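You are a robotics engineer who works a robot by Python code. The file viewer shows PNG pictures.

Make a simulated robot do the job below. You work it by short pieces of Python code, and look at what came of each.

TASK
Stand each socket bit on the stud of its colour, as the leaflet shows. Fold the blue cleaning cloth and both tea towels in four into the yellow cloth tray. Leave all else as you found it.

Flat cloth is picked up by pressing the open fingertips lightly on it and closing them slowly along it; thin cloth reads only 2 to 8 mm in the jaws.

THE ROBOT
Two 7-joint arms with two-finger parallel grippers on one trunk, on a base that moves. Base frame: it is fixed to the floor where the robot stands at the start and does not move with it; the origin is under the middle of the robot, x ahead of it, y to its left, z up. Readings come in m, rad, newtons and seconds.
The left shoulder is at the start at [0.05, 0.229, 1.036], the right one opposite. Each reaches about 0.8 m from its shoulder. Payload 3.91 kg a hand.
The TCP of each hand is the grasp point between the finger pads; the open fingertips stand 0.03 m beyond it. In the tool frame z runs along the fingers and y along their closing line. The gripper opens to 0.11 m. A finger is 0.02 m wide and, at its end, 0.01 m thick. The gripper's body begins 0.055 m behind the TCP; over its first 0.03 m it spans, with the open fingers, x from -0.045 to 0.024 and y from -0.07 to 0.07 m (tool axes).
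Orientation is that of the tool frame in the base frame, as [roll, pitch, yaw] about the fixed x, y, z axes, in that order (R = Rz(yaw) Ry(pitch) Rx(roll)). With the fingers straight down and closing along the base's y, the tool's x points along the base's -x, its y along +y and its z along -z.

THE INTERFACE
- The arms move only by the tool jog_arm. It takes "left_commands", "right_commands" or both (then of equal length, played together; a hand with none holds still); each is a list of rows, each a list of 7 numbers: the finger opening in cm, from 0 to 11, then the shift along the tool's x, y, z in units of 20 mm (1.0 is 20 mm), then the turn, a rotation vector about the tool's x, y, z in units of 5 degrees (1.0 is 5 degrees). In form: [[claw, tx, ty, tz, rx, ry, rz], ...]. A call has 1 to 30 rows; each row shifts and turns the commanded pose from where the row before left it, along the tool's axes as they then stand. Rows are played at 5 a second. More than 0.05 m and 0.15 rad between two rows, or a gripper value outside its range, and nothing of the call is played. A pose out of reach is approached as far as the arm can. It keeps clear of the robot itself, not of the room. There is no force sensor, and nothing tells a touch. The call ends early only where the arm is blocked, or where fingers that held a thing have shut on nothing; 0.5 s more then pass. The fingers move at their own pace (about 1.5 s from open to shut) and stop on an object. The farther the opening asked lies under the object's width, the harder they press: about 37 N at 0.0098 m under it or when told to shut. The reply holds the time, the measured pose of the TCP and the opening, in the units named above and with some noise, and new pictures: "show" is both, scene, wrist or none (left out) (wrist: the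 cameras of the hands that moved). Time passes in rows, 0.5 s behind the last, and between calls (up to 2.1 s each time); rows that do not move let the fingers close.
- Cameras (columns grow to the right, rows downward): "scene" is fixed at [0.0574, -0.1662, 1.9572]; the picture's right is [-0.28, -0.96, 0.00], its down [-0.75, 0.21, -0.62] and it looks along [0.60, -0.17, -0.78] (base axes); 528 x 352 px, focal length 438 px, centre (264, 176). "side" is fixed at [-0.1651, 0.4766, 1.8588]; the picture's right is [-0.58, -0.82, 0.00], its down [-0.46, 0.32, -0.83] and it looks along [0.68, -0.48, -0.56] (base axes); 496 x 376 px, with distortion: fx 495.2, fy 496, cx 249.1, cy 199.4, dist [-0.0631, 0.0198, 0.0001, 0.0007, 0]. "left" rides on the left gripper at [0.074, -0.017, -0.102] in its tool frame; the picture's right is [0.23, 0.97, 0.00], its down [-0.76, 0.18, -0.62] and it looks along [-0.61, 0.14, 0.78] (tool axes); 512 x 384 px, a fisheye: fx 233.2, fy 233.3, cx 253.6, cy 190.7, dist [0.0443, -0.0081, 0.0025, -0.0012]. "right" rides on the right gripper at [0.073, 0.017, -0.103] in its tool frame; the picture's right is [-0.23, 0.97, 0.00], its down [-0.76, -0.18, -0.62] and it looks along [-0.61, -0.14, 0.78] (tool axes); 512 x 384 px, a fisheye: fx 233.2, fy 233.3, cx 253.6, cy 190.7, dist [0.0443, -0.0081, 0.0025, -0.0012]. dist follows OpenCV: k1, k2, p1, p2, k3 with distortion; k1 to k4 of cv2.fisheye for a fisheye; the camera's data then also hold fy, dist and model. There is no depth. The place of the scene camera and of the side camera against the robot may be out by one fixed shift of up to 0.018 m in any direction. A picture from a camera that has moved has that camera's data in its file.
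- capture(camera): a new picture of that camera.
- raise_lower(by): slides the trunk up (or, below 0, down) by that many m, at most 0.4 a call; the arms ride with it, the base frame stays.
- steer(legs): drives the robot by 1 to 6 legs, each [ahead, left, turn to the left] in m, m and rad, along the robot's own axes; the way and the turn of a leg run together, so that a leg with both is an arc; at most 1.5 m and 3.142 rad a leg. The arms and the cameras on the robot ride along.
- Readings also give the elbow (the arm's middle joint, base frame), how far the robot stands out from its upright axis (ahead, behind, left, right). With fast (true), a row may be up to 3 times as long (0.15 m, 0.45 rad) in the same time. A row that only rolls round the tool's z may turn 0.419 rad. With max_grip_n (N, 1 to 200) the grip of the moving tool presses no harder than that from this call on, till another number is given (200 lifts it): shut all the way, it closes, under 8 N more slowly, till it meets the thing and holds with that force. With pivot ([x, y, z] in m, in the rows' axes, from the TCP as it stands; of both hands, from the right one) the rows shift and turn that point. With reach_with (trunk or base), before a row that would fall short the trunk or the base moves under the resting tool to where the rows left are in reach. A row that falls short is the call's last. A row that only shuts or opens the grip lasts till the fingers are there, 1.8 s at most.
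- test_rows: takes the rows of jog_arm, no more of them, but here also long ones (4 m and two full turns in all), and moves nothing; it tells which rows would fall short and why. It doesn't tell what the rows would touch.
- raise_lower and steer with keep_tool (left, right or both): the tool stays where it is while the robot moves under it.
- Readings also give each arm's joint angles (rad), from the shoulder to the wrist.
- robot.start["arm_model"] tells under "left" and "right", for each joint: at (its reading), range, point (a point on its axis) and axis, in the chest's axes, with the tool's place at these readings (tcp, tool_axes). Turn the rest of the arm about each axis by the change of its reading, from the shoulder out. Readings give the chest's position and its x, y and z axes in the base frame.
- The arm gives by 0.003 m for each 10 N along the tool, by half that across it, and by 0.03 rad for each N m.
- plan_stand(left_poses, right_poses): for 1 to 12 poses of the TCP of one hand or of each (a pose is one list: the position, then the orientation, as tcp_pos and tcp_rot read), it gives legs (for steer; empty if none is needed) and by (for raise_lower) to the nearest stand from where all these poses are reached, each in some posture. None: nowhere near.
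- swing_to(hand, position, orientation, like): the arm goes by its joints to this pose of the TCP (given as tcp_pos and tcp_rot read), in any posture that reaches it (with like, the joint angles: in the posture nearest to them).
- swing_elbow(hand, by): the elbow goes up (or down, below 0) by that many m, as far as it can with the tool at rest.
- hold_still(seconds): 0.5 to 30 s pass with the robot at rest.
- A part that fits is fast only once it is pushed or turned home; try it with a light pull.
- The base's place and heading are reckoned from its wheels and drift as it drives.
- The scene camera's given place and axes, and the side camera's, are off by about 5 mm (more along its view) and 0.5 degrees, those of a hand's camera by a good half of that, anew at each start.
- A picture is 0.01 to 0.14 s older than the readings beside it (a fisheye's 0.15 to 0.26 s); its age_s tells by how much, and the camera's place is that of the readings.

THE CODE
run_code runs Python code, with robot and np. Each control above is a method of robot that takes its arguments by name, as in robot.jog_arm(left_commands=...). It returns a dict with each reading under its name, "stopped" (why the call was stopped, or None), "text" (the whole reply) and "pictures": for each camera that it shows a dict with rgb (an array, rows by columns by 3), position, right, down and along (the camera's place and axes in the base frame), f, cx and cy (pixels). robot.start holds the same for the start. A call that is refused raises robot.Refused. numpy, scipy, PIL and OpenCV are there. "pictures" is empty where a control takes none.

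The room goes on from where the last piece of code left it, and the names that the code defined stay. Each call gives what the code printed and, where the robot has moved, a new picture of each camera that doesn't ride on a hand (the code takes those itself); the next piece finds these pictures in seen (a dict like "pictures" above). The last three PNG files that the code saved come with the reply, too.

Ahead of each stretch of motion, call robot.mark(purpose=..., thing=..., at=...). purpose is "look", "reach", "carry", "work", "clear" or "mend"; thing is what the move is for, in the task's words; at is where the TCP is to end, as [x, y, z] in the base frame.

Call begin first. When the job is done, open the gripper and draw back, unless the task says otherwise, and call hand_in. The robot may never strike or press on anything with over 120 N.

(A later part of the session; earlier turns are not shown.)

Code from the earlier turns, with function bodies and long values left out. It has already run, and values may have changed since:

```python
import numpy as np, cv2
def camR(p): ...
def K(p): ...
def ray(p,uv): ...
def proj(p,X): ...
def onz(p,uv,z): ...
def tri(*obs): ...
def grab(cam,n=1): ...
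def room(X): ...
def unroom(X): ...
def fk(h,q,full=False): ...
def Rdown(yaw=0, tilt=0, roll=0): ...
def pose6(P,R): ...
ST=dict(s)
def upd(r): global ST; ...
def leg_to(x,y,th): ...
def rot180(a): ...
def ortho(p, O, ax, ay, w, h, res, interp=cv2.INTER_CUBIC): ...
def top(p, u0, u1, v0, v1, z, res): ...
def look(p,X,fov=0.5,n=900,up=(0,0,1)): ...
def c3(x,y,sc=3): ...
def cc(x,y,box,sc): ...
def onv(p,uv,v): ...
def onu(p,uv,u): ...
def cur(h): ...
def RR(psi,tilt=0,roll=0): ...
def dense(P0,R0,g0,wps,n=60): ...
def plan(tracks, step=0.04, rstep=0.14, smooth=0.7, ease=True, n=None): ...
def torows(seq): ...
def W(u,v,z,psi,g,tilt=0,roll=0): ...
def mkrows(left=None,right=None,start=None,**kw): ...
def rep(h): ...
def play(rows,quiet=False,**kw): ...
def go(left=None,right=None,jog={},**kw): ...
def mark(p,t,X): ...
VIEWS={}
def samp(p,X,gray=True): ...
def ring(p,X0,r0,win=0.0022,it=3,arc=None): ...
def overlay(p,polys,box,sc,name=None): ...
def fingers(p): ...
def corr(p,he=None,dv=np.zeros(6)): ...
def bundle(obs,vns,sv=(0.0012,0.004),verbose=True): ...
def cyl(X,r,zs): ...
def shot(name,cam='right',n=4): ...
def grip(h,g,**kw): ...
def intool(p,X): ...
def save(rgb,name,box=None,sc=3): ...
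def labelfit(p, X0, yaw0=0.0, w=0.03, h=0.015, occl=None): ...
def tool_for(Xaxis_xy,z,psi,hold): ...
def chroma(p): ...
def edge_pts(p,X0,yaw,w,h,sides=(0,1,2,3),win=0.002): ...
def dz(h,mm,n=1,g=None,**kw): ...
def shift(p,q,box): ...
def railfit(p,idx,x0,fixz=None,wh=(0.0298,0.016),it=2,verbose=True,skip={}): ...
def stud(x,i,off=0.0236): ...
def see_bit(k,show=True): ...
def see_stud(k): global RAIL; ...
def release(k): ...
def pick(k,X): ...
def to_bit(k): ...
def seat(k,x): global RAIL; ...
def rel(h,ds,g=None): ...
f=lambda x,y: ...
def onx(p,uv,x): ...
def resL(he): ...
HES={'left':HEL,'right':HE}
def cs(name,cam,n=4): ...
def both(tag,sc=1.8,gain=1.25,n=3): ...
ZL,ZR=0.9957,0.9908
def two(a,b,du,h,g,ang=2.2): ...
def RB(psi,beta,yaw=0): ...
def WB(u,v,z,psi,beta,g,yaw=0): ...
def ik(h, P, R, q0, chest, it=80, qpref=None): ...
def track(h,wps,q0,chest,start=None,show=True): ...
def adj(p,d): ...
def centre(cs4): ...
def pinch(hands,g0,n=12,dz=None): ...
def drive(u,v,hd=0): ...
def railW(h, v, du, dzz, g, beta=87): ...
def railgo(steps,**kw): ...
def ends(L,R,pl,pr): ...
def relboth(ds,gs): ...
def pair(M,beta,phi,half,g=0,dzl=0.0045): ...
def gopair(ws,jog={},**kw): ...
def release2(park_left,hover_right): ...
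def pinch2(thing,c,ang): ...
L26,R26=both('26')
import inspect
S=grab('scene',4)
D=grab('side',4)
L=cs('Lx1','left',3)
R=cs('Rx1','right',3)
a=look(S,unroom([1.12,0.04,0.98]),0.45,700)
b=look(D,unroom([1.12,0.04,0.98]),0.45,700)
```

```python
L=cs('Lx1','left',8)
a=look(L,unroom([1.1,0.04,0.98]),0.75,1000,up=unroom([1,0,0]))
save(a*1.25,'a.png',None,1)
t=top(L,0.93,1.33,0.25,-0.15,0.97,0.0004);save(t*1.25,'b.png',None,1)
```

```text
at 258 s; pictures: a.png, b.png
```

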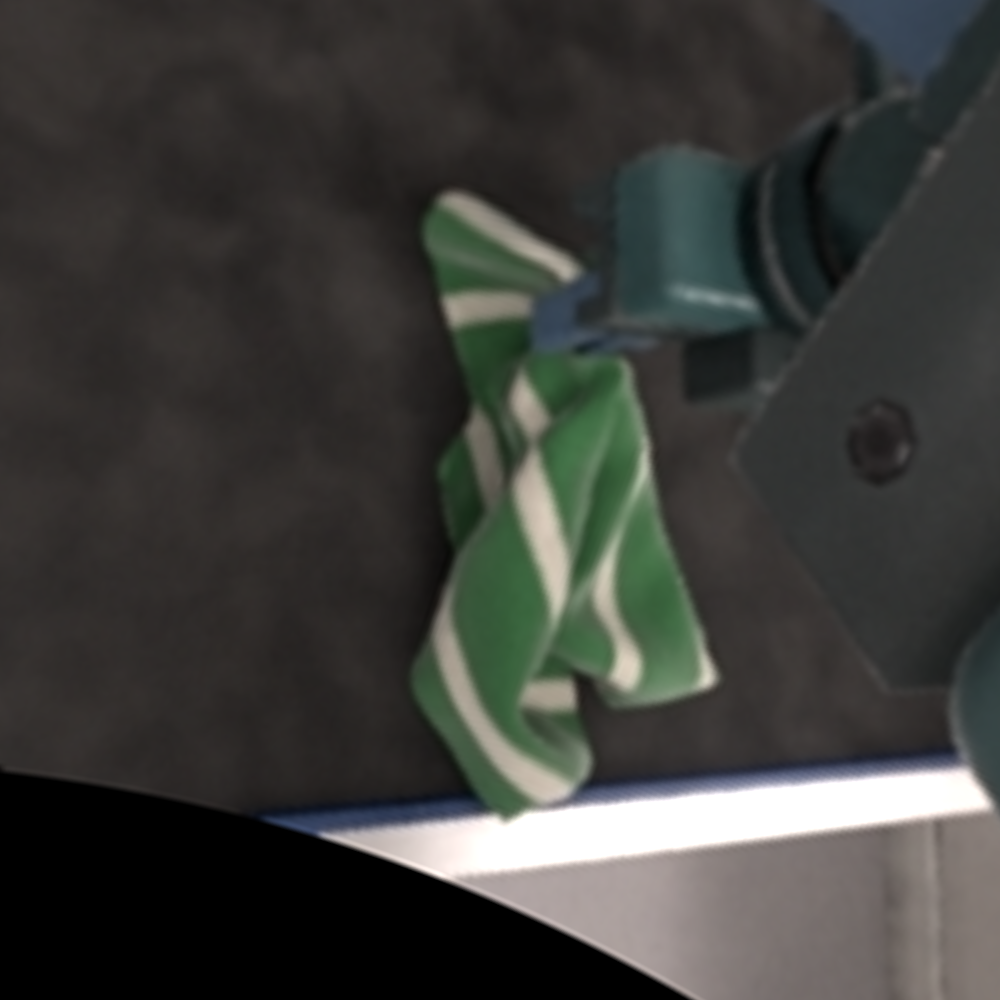

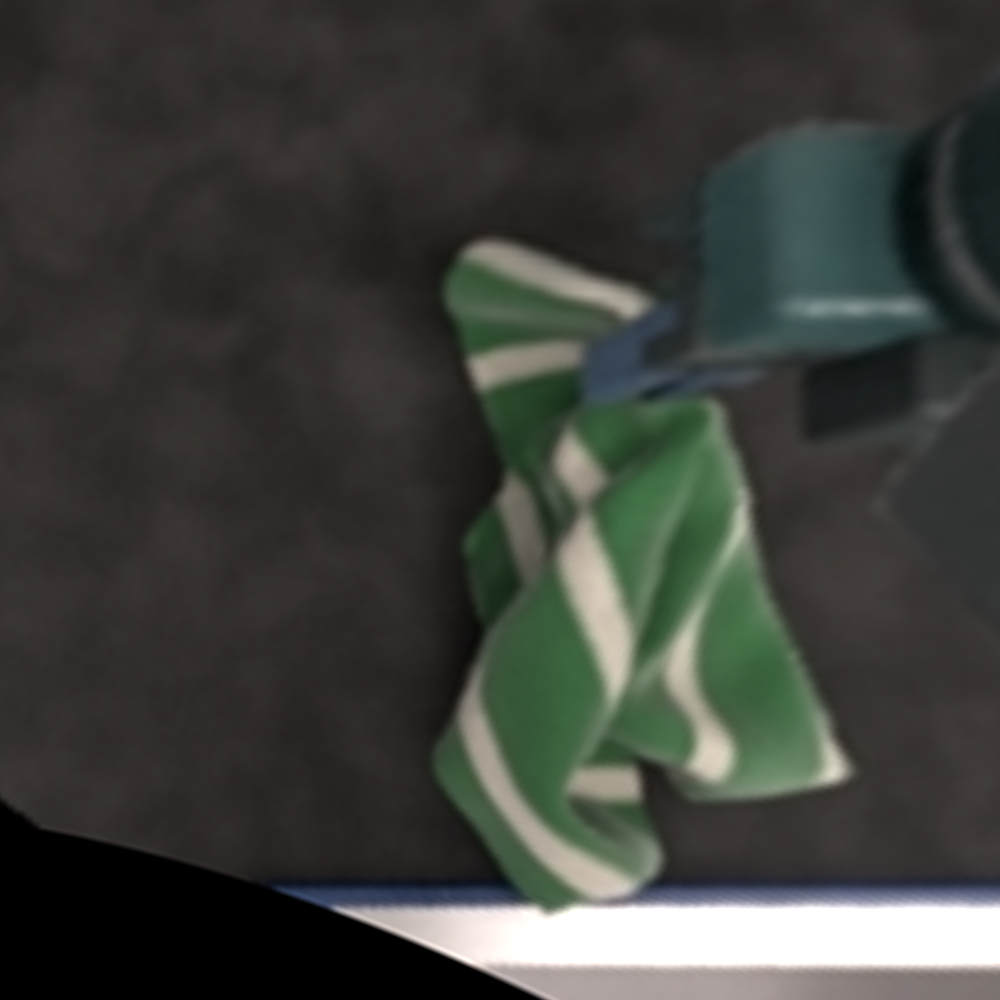

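```python
mark('mend','green tea towel',[1.10,-0.07,1.10])
r1=mkrows(right=[W(1.215,0.042,1.042,-180,0),W(1.245,0.042,1.018,-180,0)],step=0.02)
st={'right':W(1.245,0.042,1.018,-180,0)}
r2=mkrows(right=[W(1.247,0.042,1.021,-180,0.025),W(1.248,0.042,1.035,-180,0.045),W(1.245,0.04,1.075,-183,0.045)],start=st,step=0.011,smooth=0.3)
r3=mkrows(right=[W(1.20,0.0,1.125,-215,0.04),W(1.11,-0.075,1.11,-265,0.04)],start={'right':W(1.245,0.04,1.075,-183,0.045)})
rows={'right_commands':r1['right_commands']+r2['right_commands']+r3['right_commands']}
print(len(rows['right_commands']));tx=robot.test_rows(right_commands=rows['right_commands'][:30])['text'];print(tx)
if tx.startswith('every'): play(rows)
```

```text
25
every row is in reach
right [ 1.1091 -0.0739  1.1107] psi 94.7 tilt -0.11 roll -0.09 gap 0.0389 q [1.861, 0.552, -1.808, 1.676, -1.335, 1.466, 2.578] elb [ 0.95 -0.33  1.33] chest z 1.2538
at 264 s; pictures: scene, side
```

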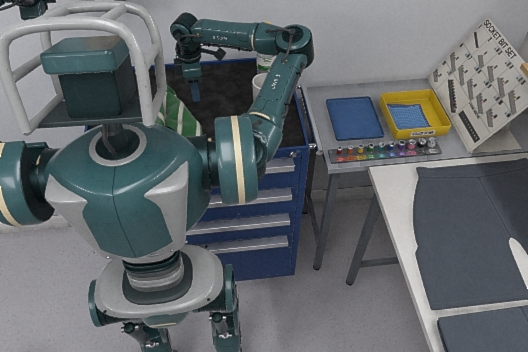

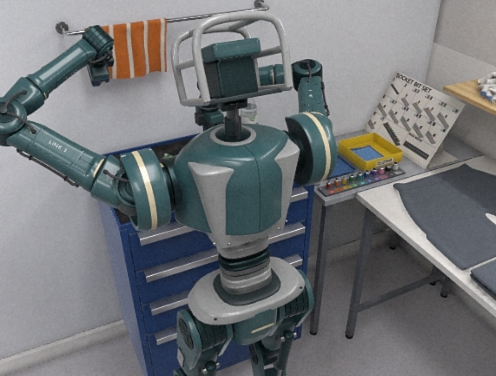

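```python
L=cs('Lx2','left',6);R=cs('Rx2','right',6)
save(R['rgb']*1.25,'a.png',(0,0,512,300),2.5)
t=top(L,0.95,1.35,0.23,-0.17,0.97,0.0005);t2=top(R,0.95,1.35,0.23,-0.17,0.97,0.0005);save(np.hstack([t,t2])*1.25,'b.png',None,1)
```

```text
at 264 s; pictures: a.png, b.png
```

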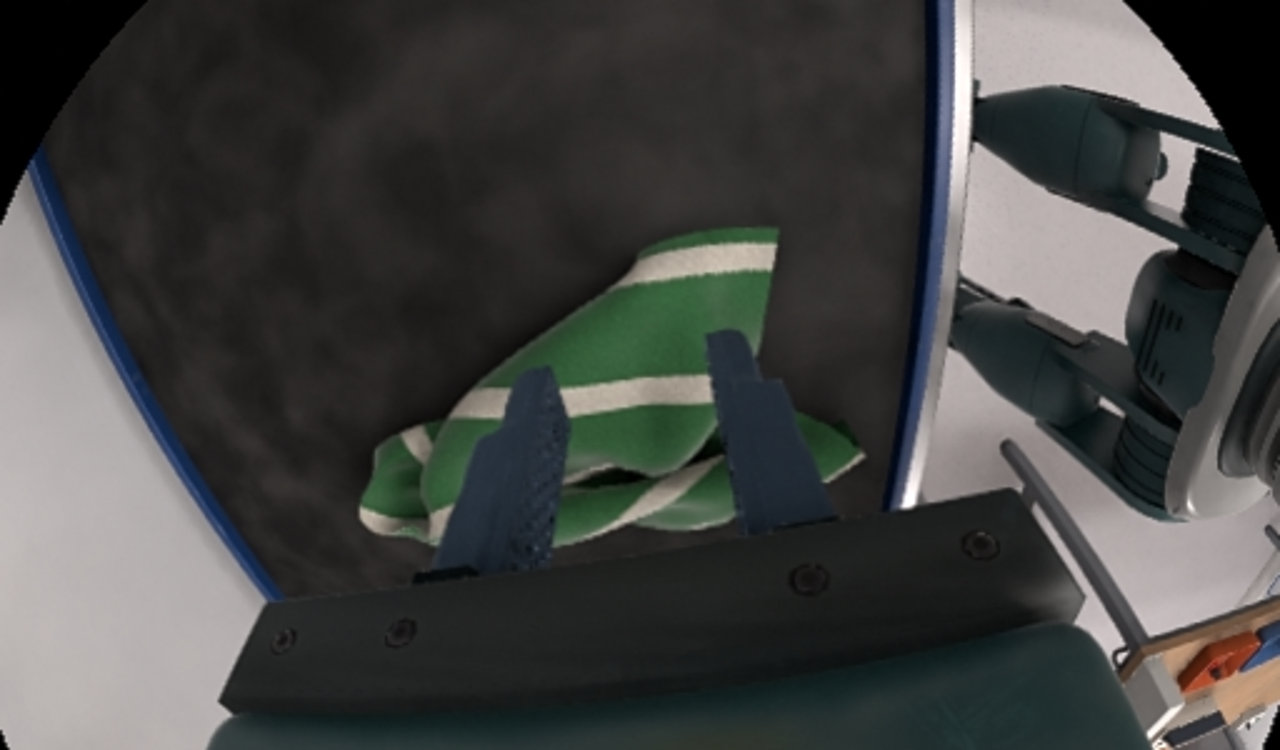

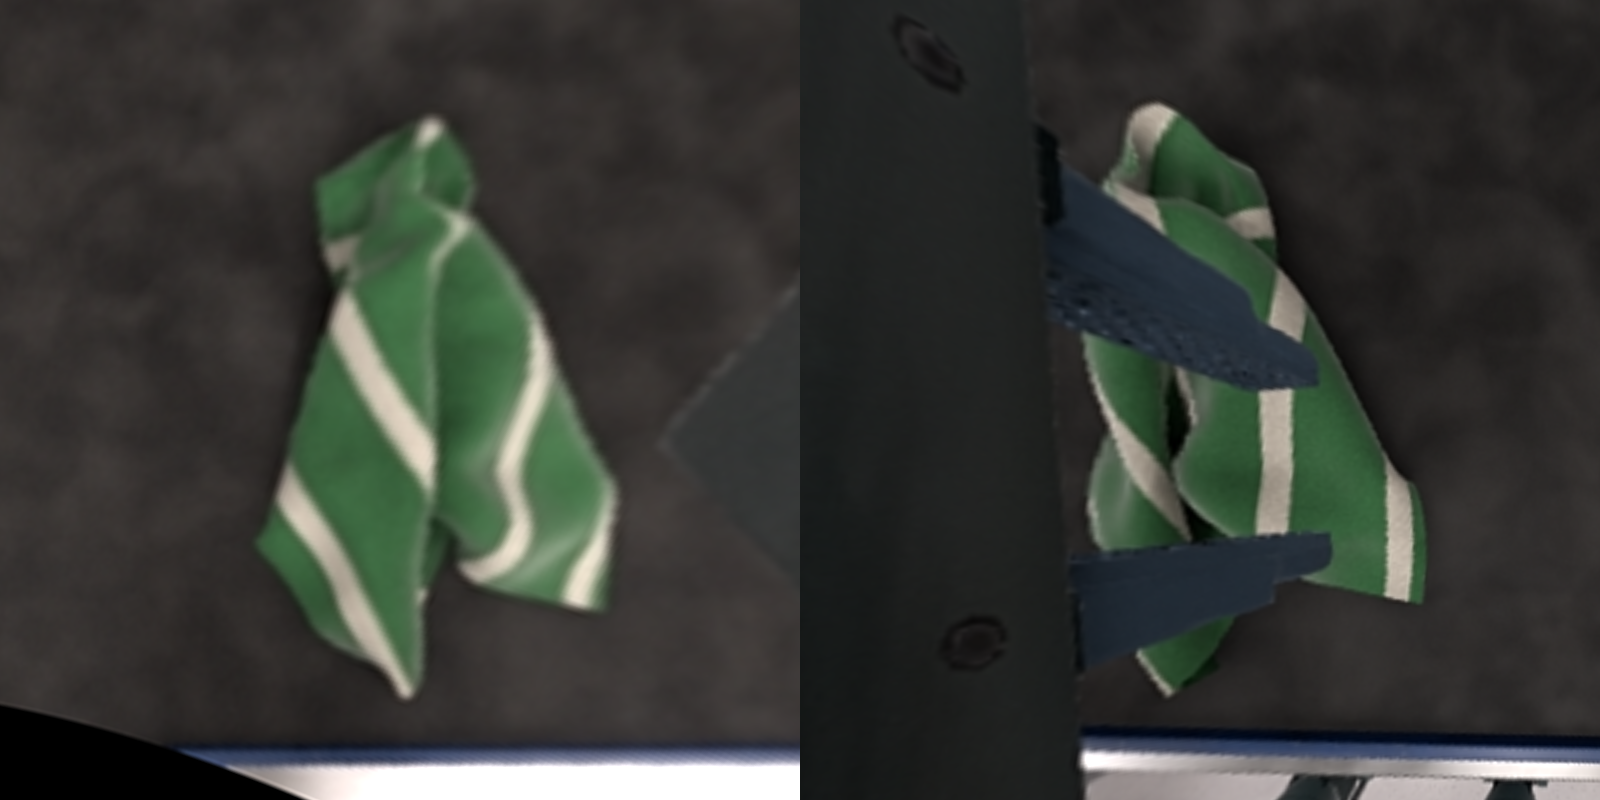

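```python
mark('mend','green tea towel',[1.076,-0.057,ZR])
go(right=[W(1.078,-0.058,1.02,-274,0.034),W(1.076,-0.057,ZR-0.002,-274,0.034)],step=0.016)
print('press',(ST['right_tcp_pos'][2]-(ZR-0.002))*1000)
```

```text
right [ 1.0754 -0.0563  0.9908] psi 86.3 tilt 0.11 roll 0.09 gap 0.0329 q [1.681, 0.515, -1.943, 1.778, -1.538, 1.241, 2.882] elb [ 0.97 -0.32  1.28] chest z 1.2541
press 2.0000000000000018
at 266 s; pictures: scene, side
```

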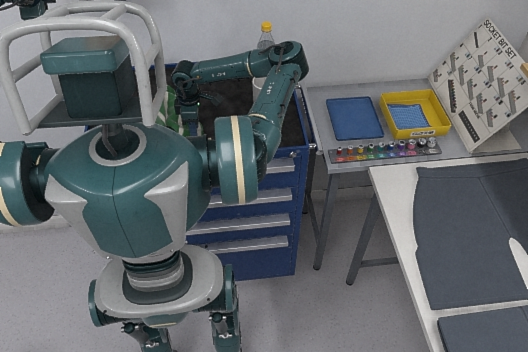

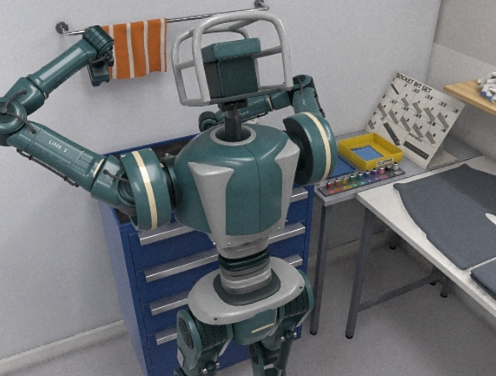

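```python
pinch(['right'],0.034,n=10)
R=cs('Rx3','right',3);save(R['rgb']*1.25,'a.png',(0,0,512,300),2.5)
```

```text
right [ 1.0751 -0.0562  0.9908] psi 86.2 tilt 0.11 roll 0.03 gap 0.0022 q [1.679, 0.515, -1.941, 1.782, -1.541, 1.241, 2.887] elb [ 0.97 -0.32  1.28] chest z 1.254
at 280 s; pictures: scene, side, a.png
```

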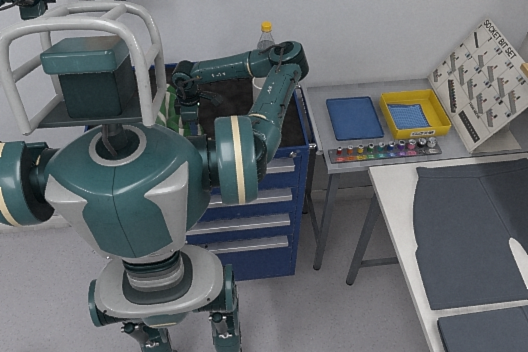

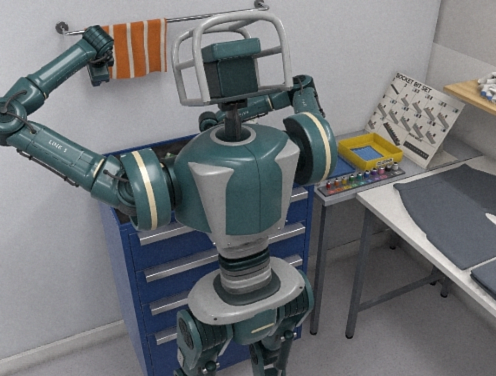

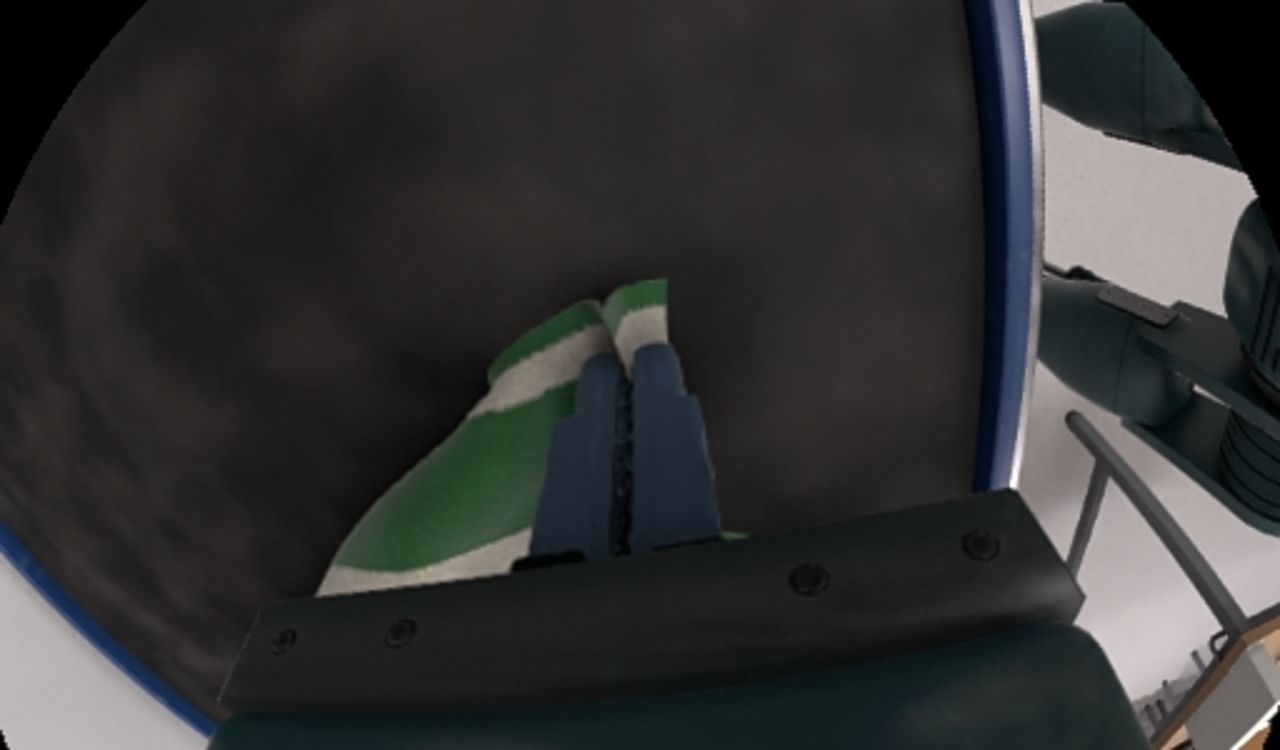

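```python
mark('mend','green tea towel',[1.095,-0.14,1.10])
rows=mkrows(right=[W(1.078,-0.07,1.02,-273,0),W(1.088,-0.115,1.07,-271,0),W(1.095,-0.145,1.10,-270,0)],
            left=[WB(1.11,0.22,1.29,270,30,0.036),WB(1.085,0.16,1.19,270,10,0.034),WB(1.07,0.11,1.13,270,0,0.034)])
print(len(rows['left_commands']));tx=robot.test_rows(**rows)['text'];print(tx)
if tx.startswith('every'): play(rows)
```

```text
9
every row is in reach
left [1.0707 0.1088 1.1302] psi -90.1 tilt 0.11 roll -0.09 gap 0.0338 q [1.929, 0.428, -1.801, 1.737, -1.26, 1.447, 2.813] elb [0.96 0.39 1.35] chest z 1.2539
right [ 1.0943 -0.1459  1.0969] psi 89.6 tilt 0.40 roll 0.32 gap 0.0022 q [1.866, 0.773, -1.85, 1.799, -1.372, 1.456, 2.569] elb [ 0.92 -0.39  1.32] chest z 1.2539
at 282 s; pictures: scene, side
```

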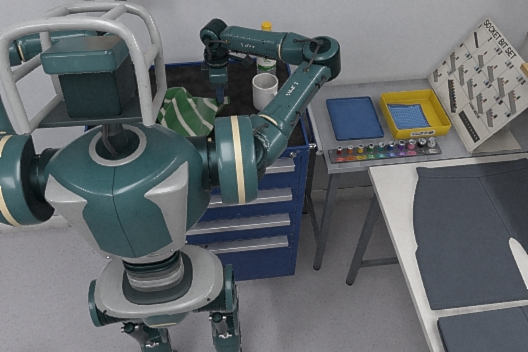

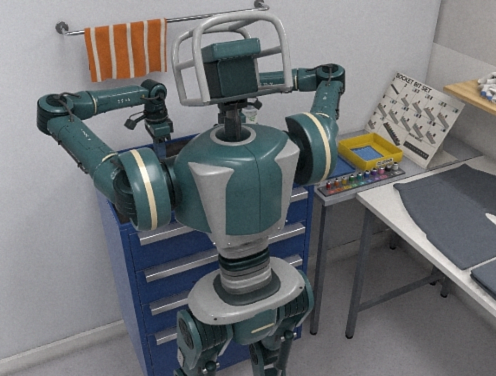

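```python
L,R=both('x4')
t=top(L,0.95,1.35,0.23,-0.17,0.97,0.0005);t2=top(R,0.95,1.35,0.23,-0.17,0.97,0.0005);save(np.hstack([t,t2])*1.25,'c.png',None,1)
```

```text
at 282 s; pictures: a.png, b.png, c.png
```

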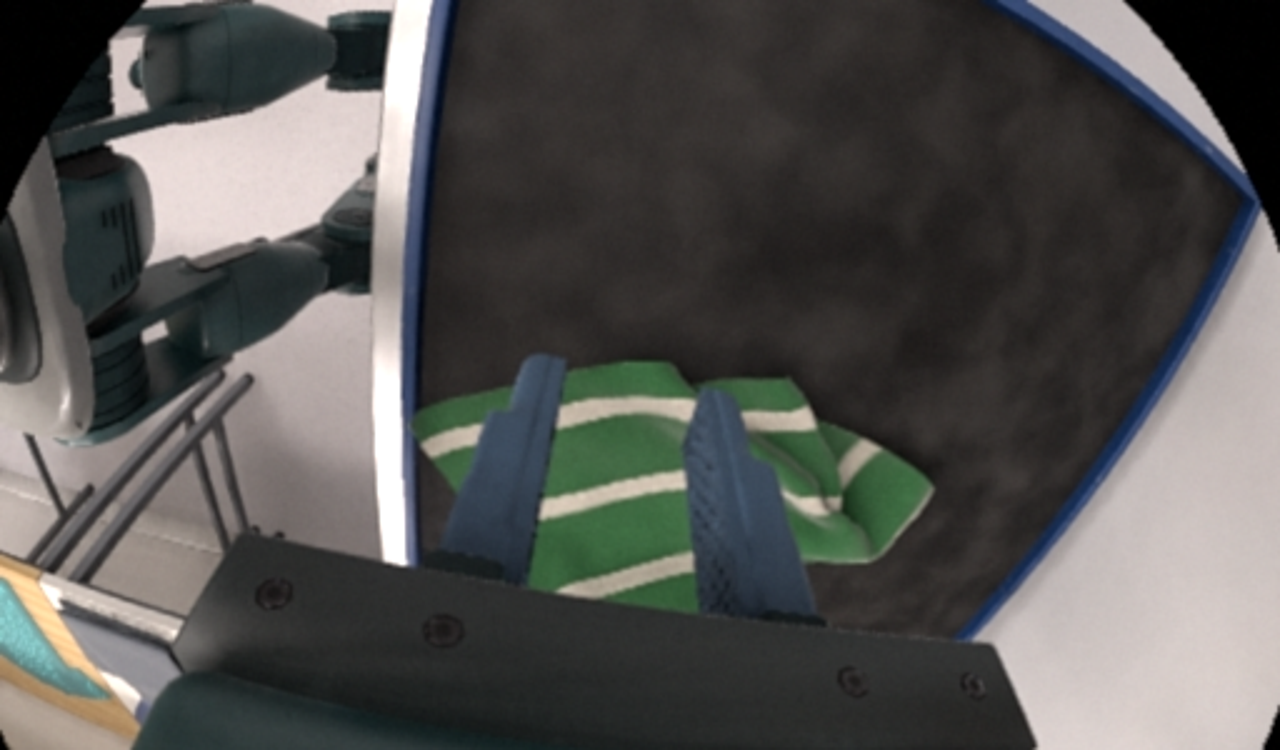

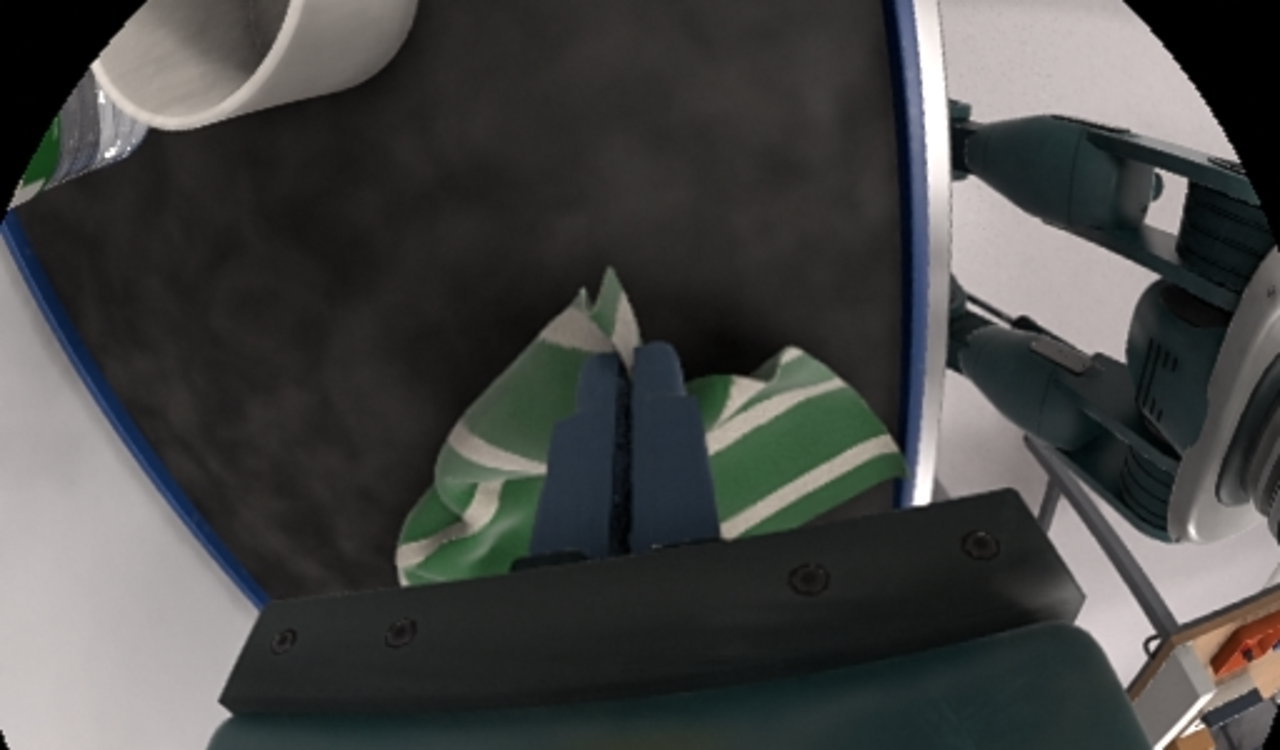

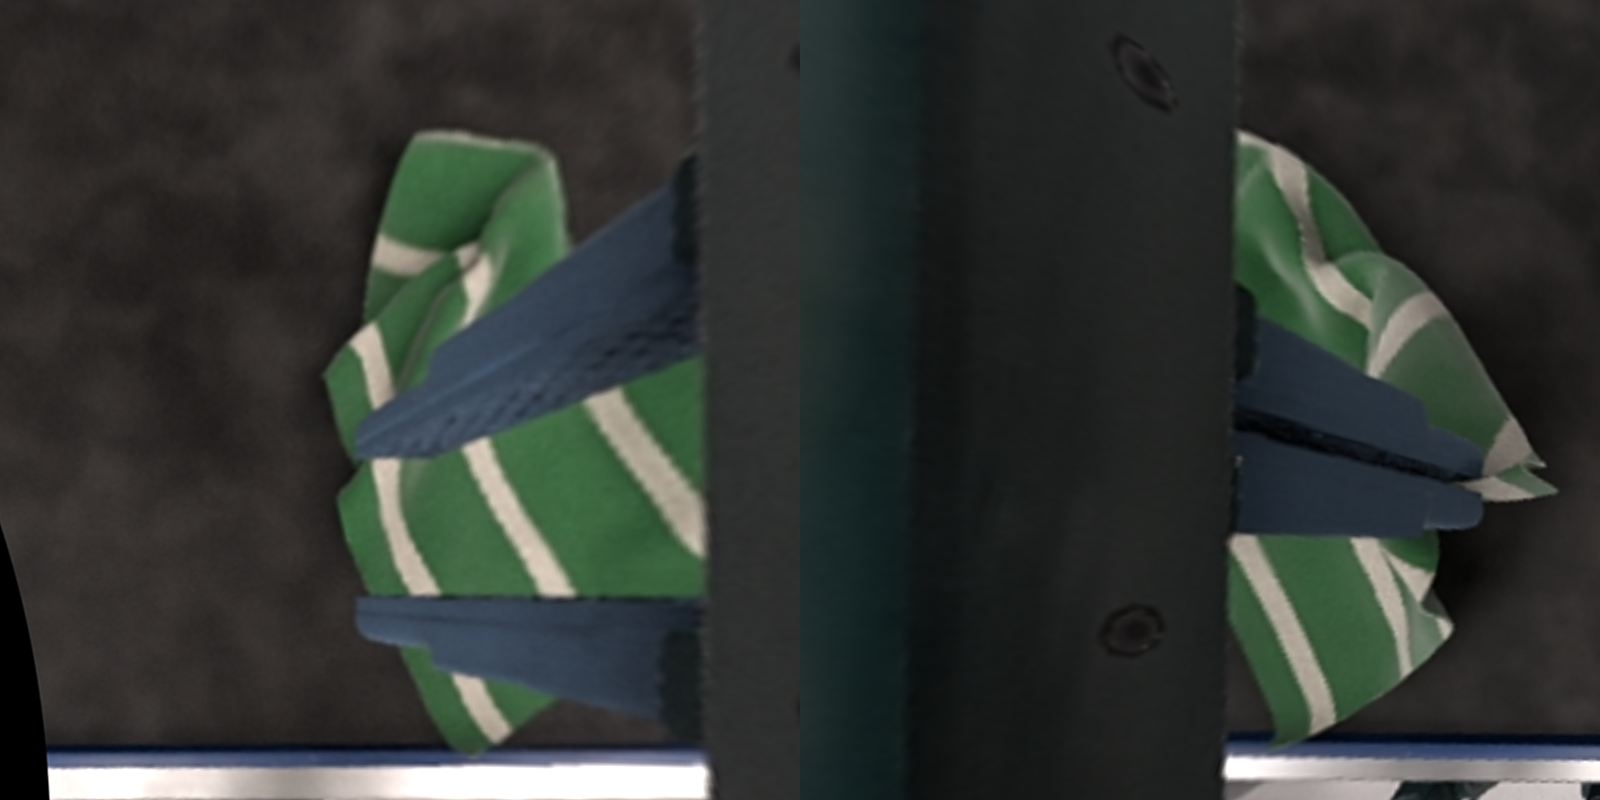

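```python
for psi in (270,280,290):
    rows=mkrows(left=[W(1.04,0.03,1.06,(psi+270)/2,0.034),W(1.018,-0.007,1.02,psi,0.034),W(1.017,-0.008,ZL-0.002,psi,0.034)],step=0.02)
    print(psi,len(rows['left_commands']),robot.test_rows(**rows)['text'])
print([j['range'] for j in robot.start['arm_model']['left']['joints']] if 'joints' in robot.start['arm_model']['left'] else robot.start['arm_model']['left'])
```

```text
270 11 every row is in reach
280 11 every row is in reach
290 11 every row is in reach
{'at': [2.37592, 0.41486, -2.045, 1.25402, -0.8587, 1.71269, -2.43107], 'range': [[-1.15192, 2.96706], [-0.40143, 2.56563], [-2.56563, 2.56563], [0.03491, 2.51327], [-2.86234, 2.86234], [-2.00713, 2.00713], [-3.00197, 3.00197]], 'point': [[0.05, 0.1646, 0.0], [0.05, 0.229, 0.0], [0.109, 0.2665, 0.0614], [0.2582, 0.3376, 0.2034], [0.3383, 0.2882, 0.2307], [0.4906, 0.1559, 0.2614], [0.4909, 0.1556, 0.2064]], 'axis': [[0.0, -1.0, 0.0], [-0.7209, 0.0, 0.693], [-0.6343, -0.403, -0.6598], [0.5138, 0.4179, -0.7492], [-0.7465, 0.6481, -0.1505], [0.6557, 0.755, -0.0012], [-0.0061, 0.0069, 1.0]], 'slides': [False, False, False, False, False, False, False], 'tcp': [0.4917, 0.1546, 0.0714], 'tool_axes': [[-1.0, 0.0046, -0.0061], [0.0047, 1.0, -0.0069], [0.0061, -0.0069, -1.0]]}
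at 282 s; pictures: scene, side
```

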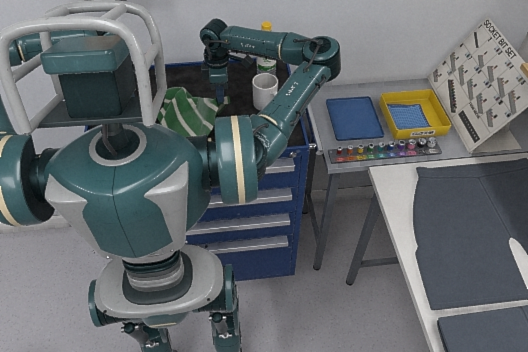

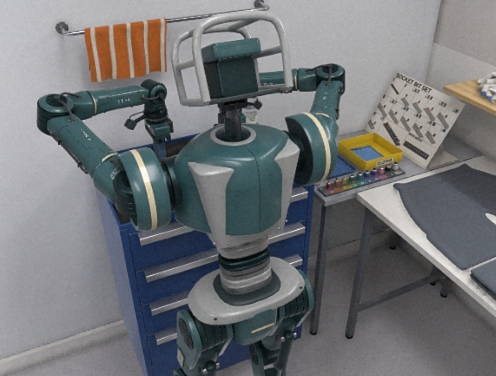

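```python
mark('mend','green tea towel',[1.017,-0.008,ZL])
go(left=[W(1.04,0.03,1.06,280,0.034),W(1.019,-0.006,1.012,288,0.034)],step=0.022)
L=cs('Lx5','left',4);save(L['rgb']*1.25,'a.png',(0,0,512,300),2.5)
save(top(L,0.95,1.15,0.10,-0.10,0.965,0.00025)*1.25,'b.png',None,1)
```

```text
left [ 1.0175 -0.0049  1.0128] psi -72.2 tilt 0.11 roll 0.38 gap 0.0338 q [2.262, -0.302, -2.461, 1.688, -0.586, 0.667, 3.016] elb [0.92 0.17 1.43] chest z 1.2537
at 284 s; pictures: scene, side, a.png, b.png
```

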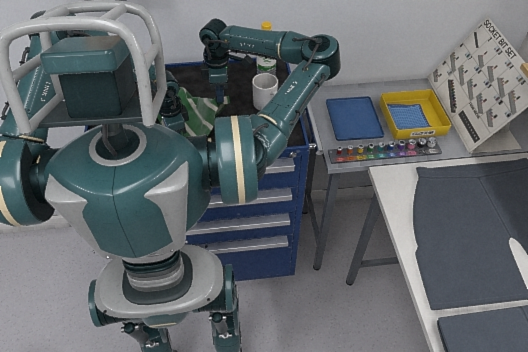

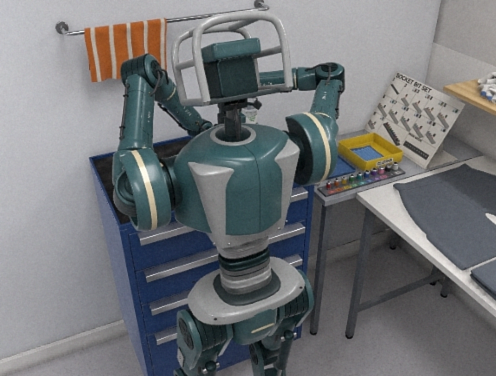

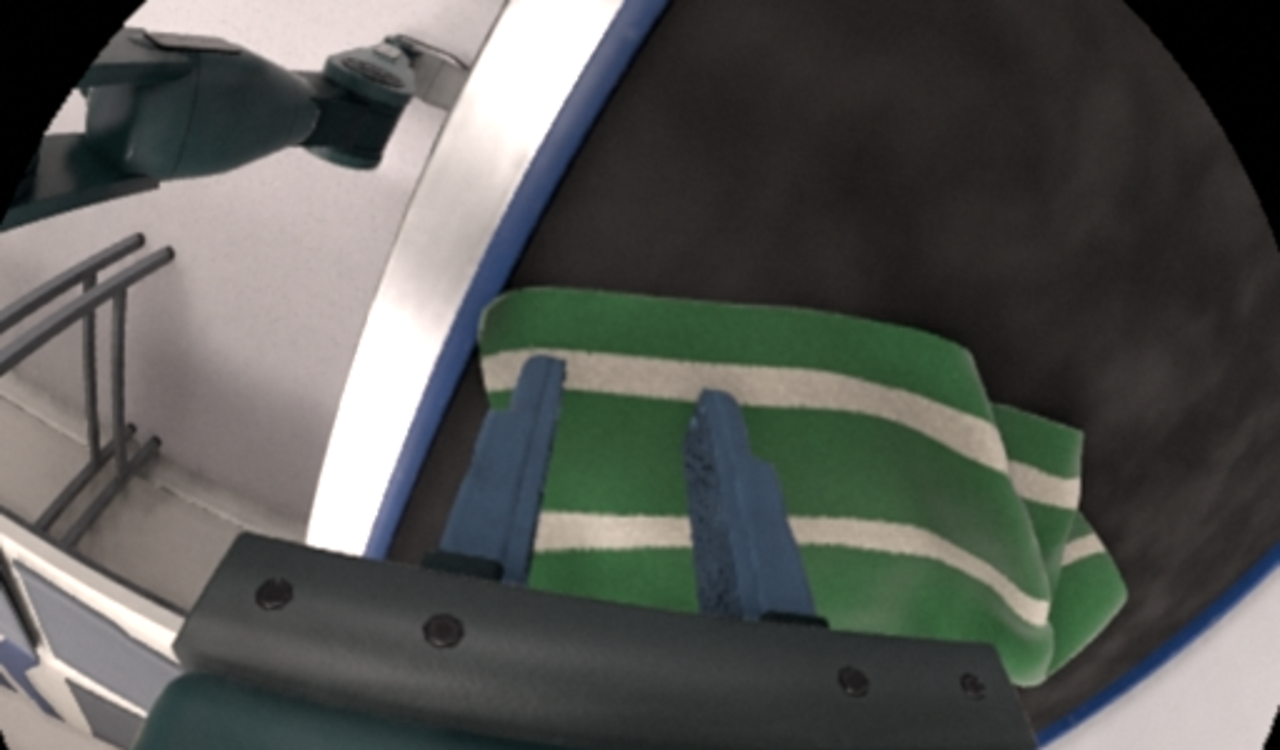

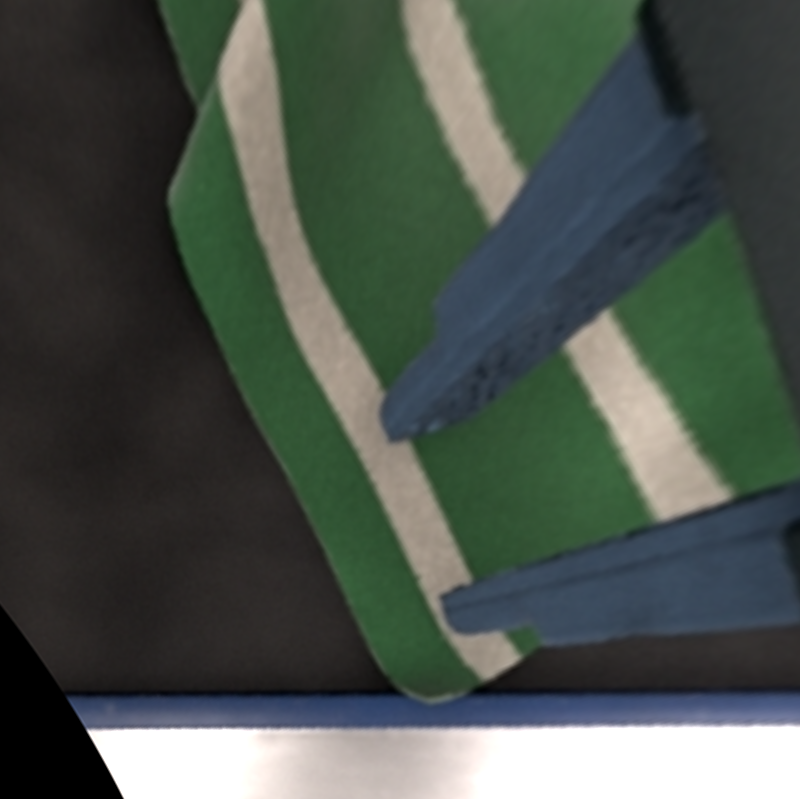

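```python
go(left=[W(1.018,-0.004,ZL-0.0025,286,0.034)],step=0.011)
print('press',(ST['left_tcp_pos'][2]-(ZL-0.0025))*1000)
```

```text
left [ 1.0159 -0.0045  0.9951] psi -73.8 tilt 0.34 roll -0.21 gap 0.0338 q [2.217, -0.314, -2.484, 1.681, -0.604, 0.632, 2.997] elb [0.93 0.17 1.42] chest z 1.2538
press 1.8999999999999018
at 285 s; pictures: scene, side
```

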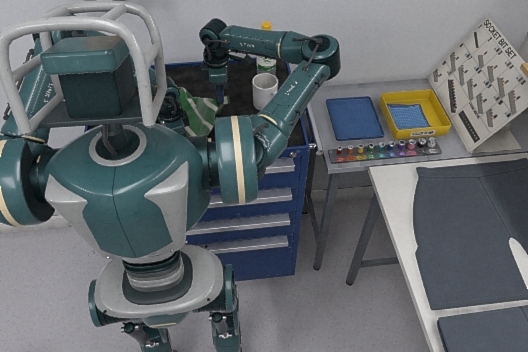

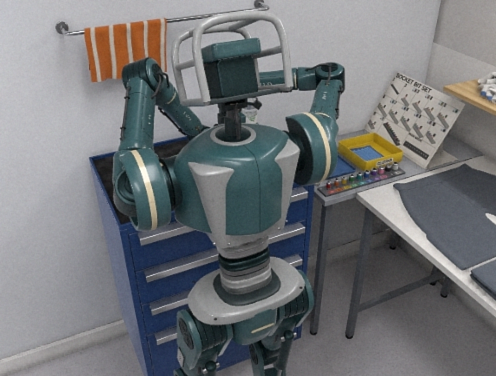

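```python
pinch(['left'],0.034,n=10)
L=cs('Lx6','left',3);save(L['rgb']*1.25,'a.png',(0,0,512,300),2.5)
```

```text
left [ 1.0158 -0.0044  0.995 ] psi -74.0 tilt -0.11 roll -0.26 gap 0.0 q [2.215, -0.316, -2.482, 1.676, -0.602, 0.642, 2.991] elb [0.93 0.17 1.42] chest z 1.2538
at 300 s; pictures: scene, side, a.png
```

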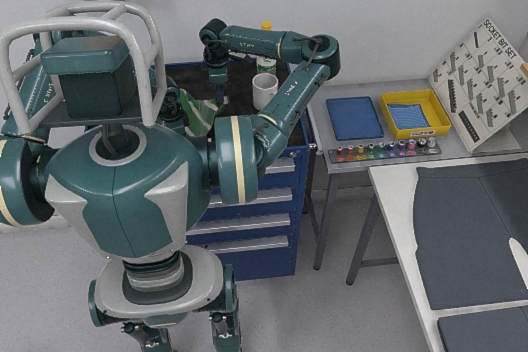

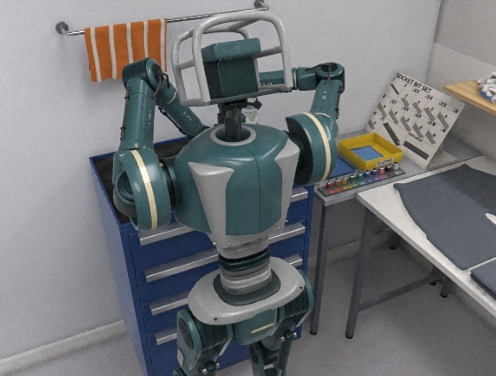

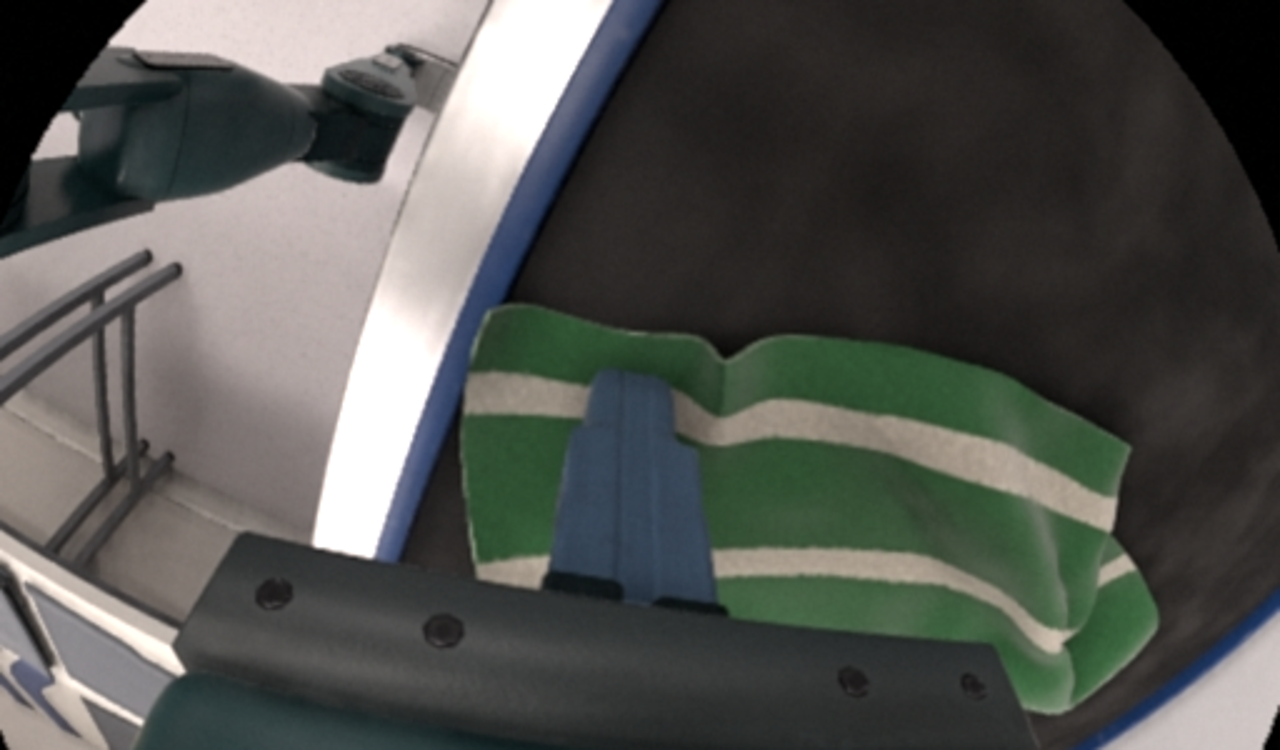

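```python
L=cs('Lx6','left',4)
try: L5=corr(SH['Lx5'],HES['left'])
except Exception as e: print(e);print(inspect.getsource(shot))
```

```text
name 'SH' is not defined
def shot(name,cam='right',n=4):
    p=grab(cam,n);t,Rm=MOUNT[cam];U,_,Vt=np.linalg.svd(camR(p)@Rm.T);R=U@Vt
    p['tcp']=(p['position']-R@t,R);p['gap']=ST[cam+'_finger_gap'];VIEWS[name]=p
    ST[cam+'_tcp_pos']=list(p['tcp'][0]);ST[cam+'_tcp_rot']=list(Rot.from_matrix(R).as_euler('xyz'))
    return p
at 300 s; pictures: none, as the robot has not moved
```

```python
L5=corr(VIEWS['Lx5'],HES['left'])
save(np.hstack([top(p,0.95,1.17,0.10,-0.10,0.964,0.00025) for p in (L5,L)])*1.25,'b.png',None,1)
R=cs('Rx6','right',4);save(R['rgb']*1.25,'a.png',(0,0,512,300),2.5)
```

```text
at 300 s; pictures: b.png, a.png
```

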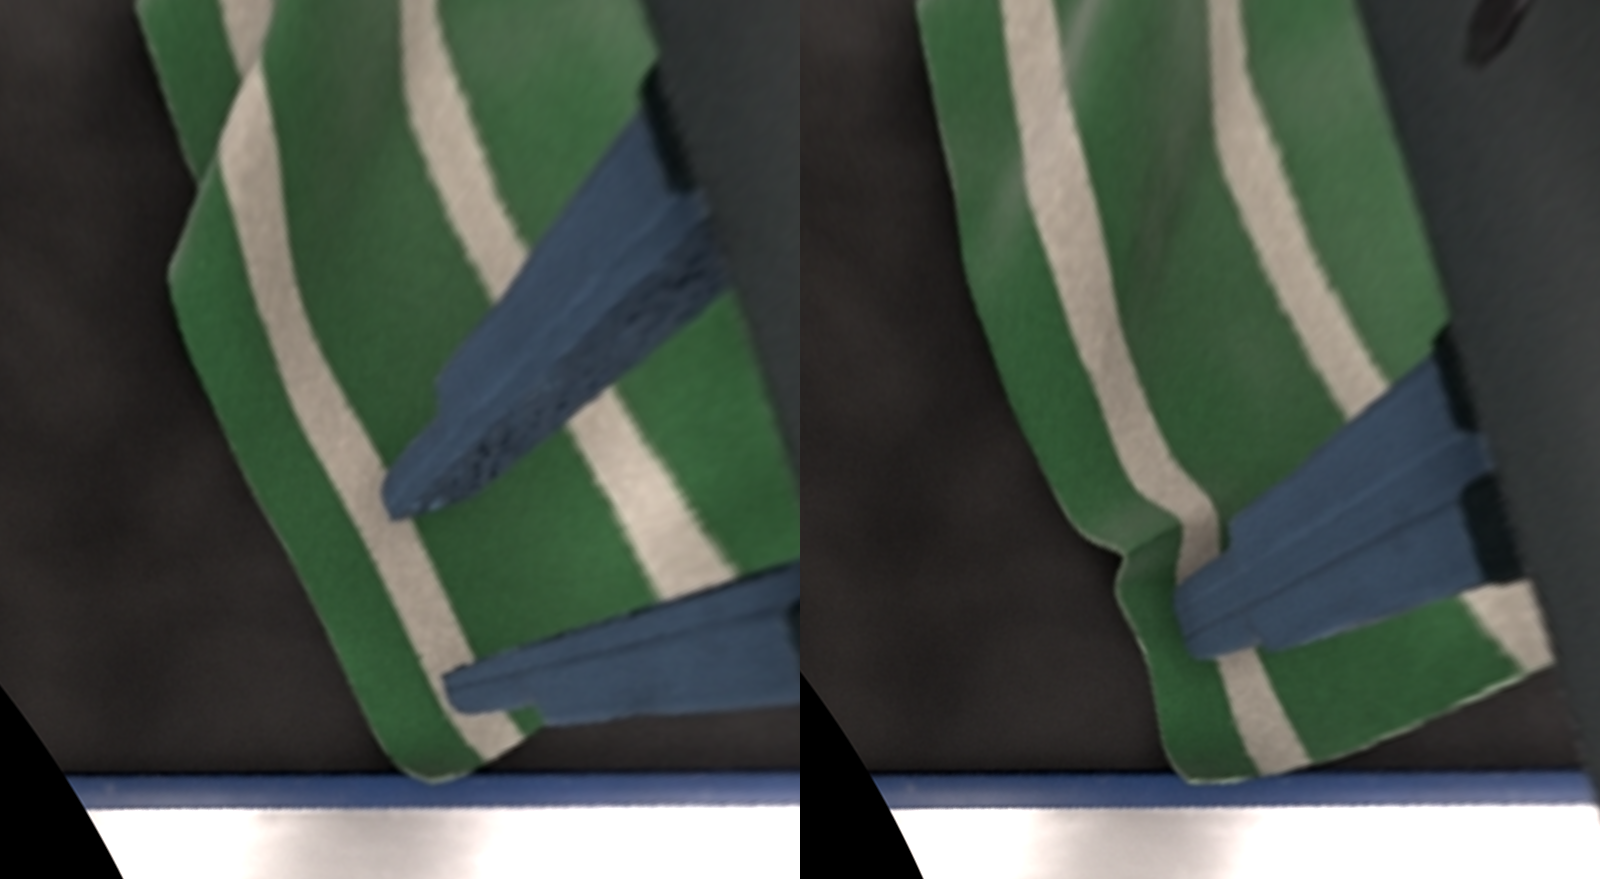

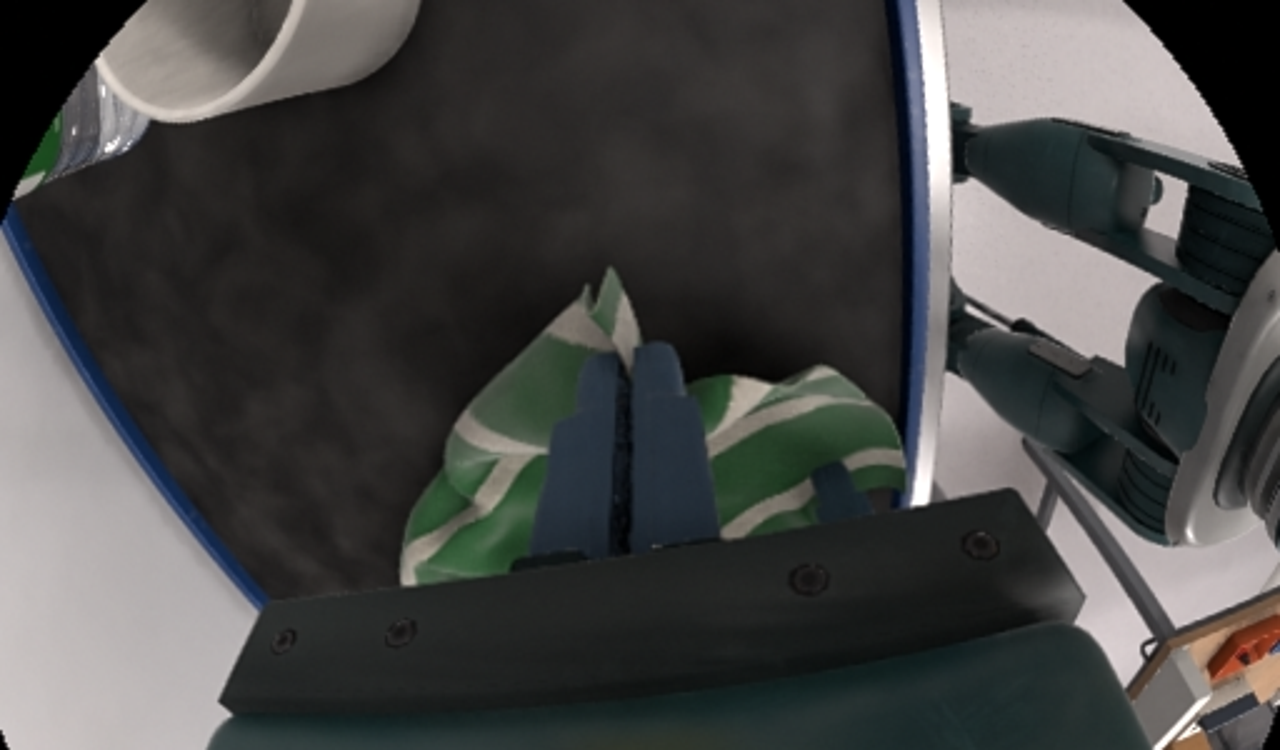

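```python
mark('mend','green tea towel',[1.018,-0.008,ZL])
go(left=[W(1.017,-0.005,ZL+0.006,285,0.0),W(1.019,-0.008,ZL+0.016,284,0.038)],step=0.011)
```

```text
left [ 1.0177 -0.0062  1.011 ] psi -76.0 tilt 0.52 roll 0.03 gap 0.0379 q [2.246, -0.291, -2.456, 1.684, -0.602, 0.667, 2.958] elb [0.92 0.17 1.42] chest z 1.2537
at 301 s; pictures: scene, side
```

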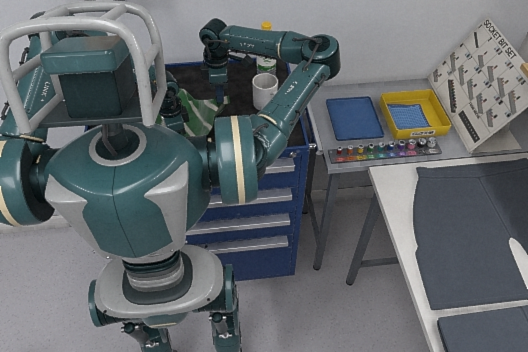

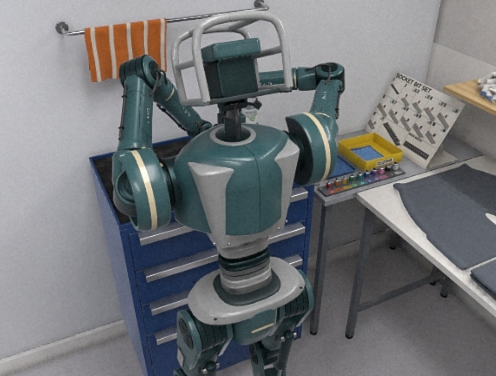

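```python
L=cs('Lx7','left',4);save(L['rgb']*1.25,'a.png',(0,0,512,300),2.5)
save(top(L,0.95,1.17,0.10,-0.10,0.964,0.00025)*1.25,'b.png',None,1)
R=cs('Rx7','right',4);save(R['rgb']*1.25,'c.png',(230,100,430,240),5)
```

```text
at 301 s; pictures: a.png, b.png, c.png
```

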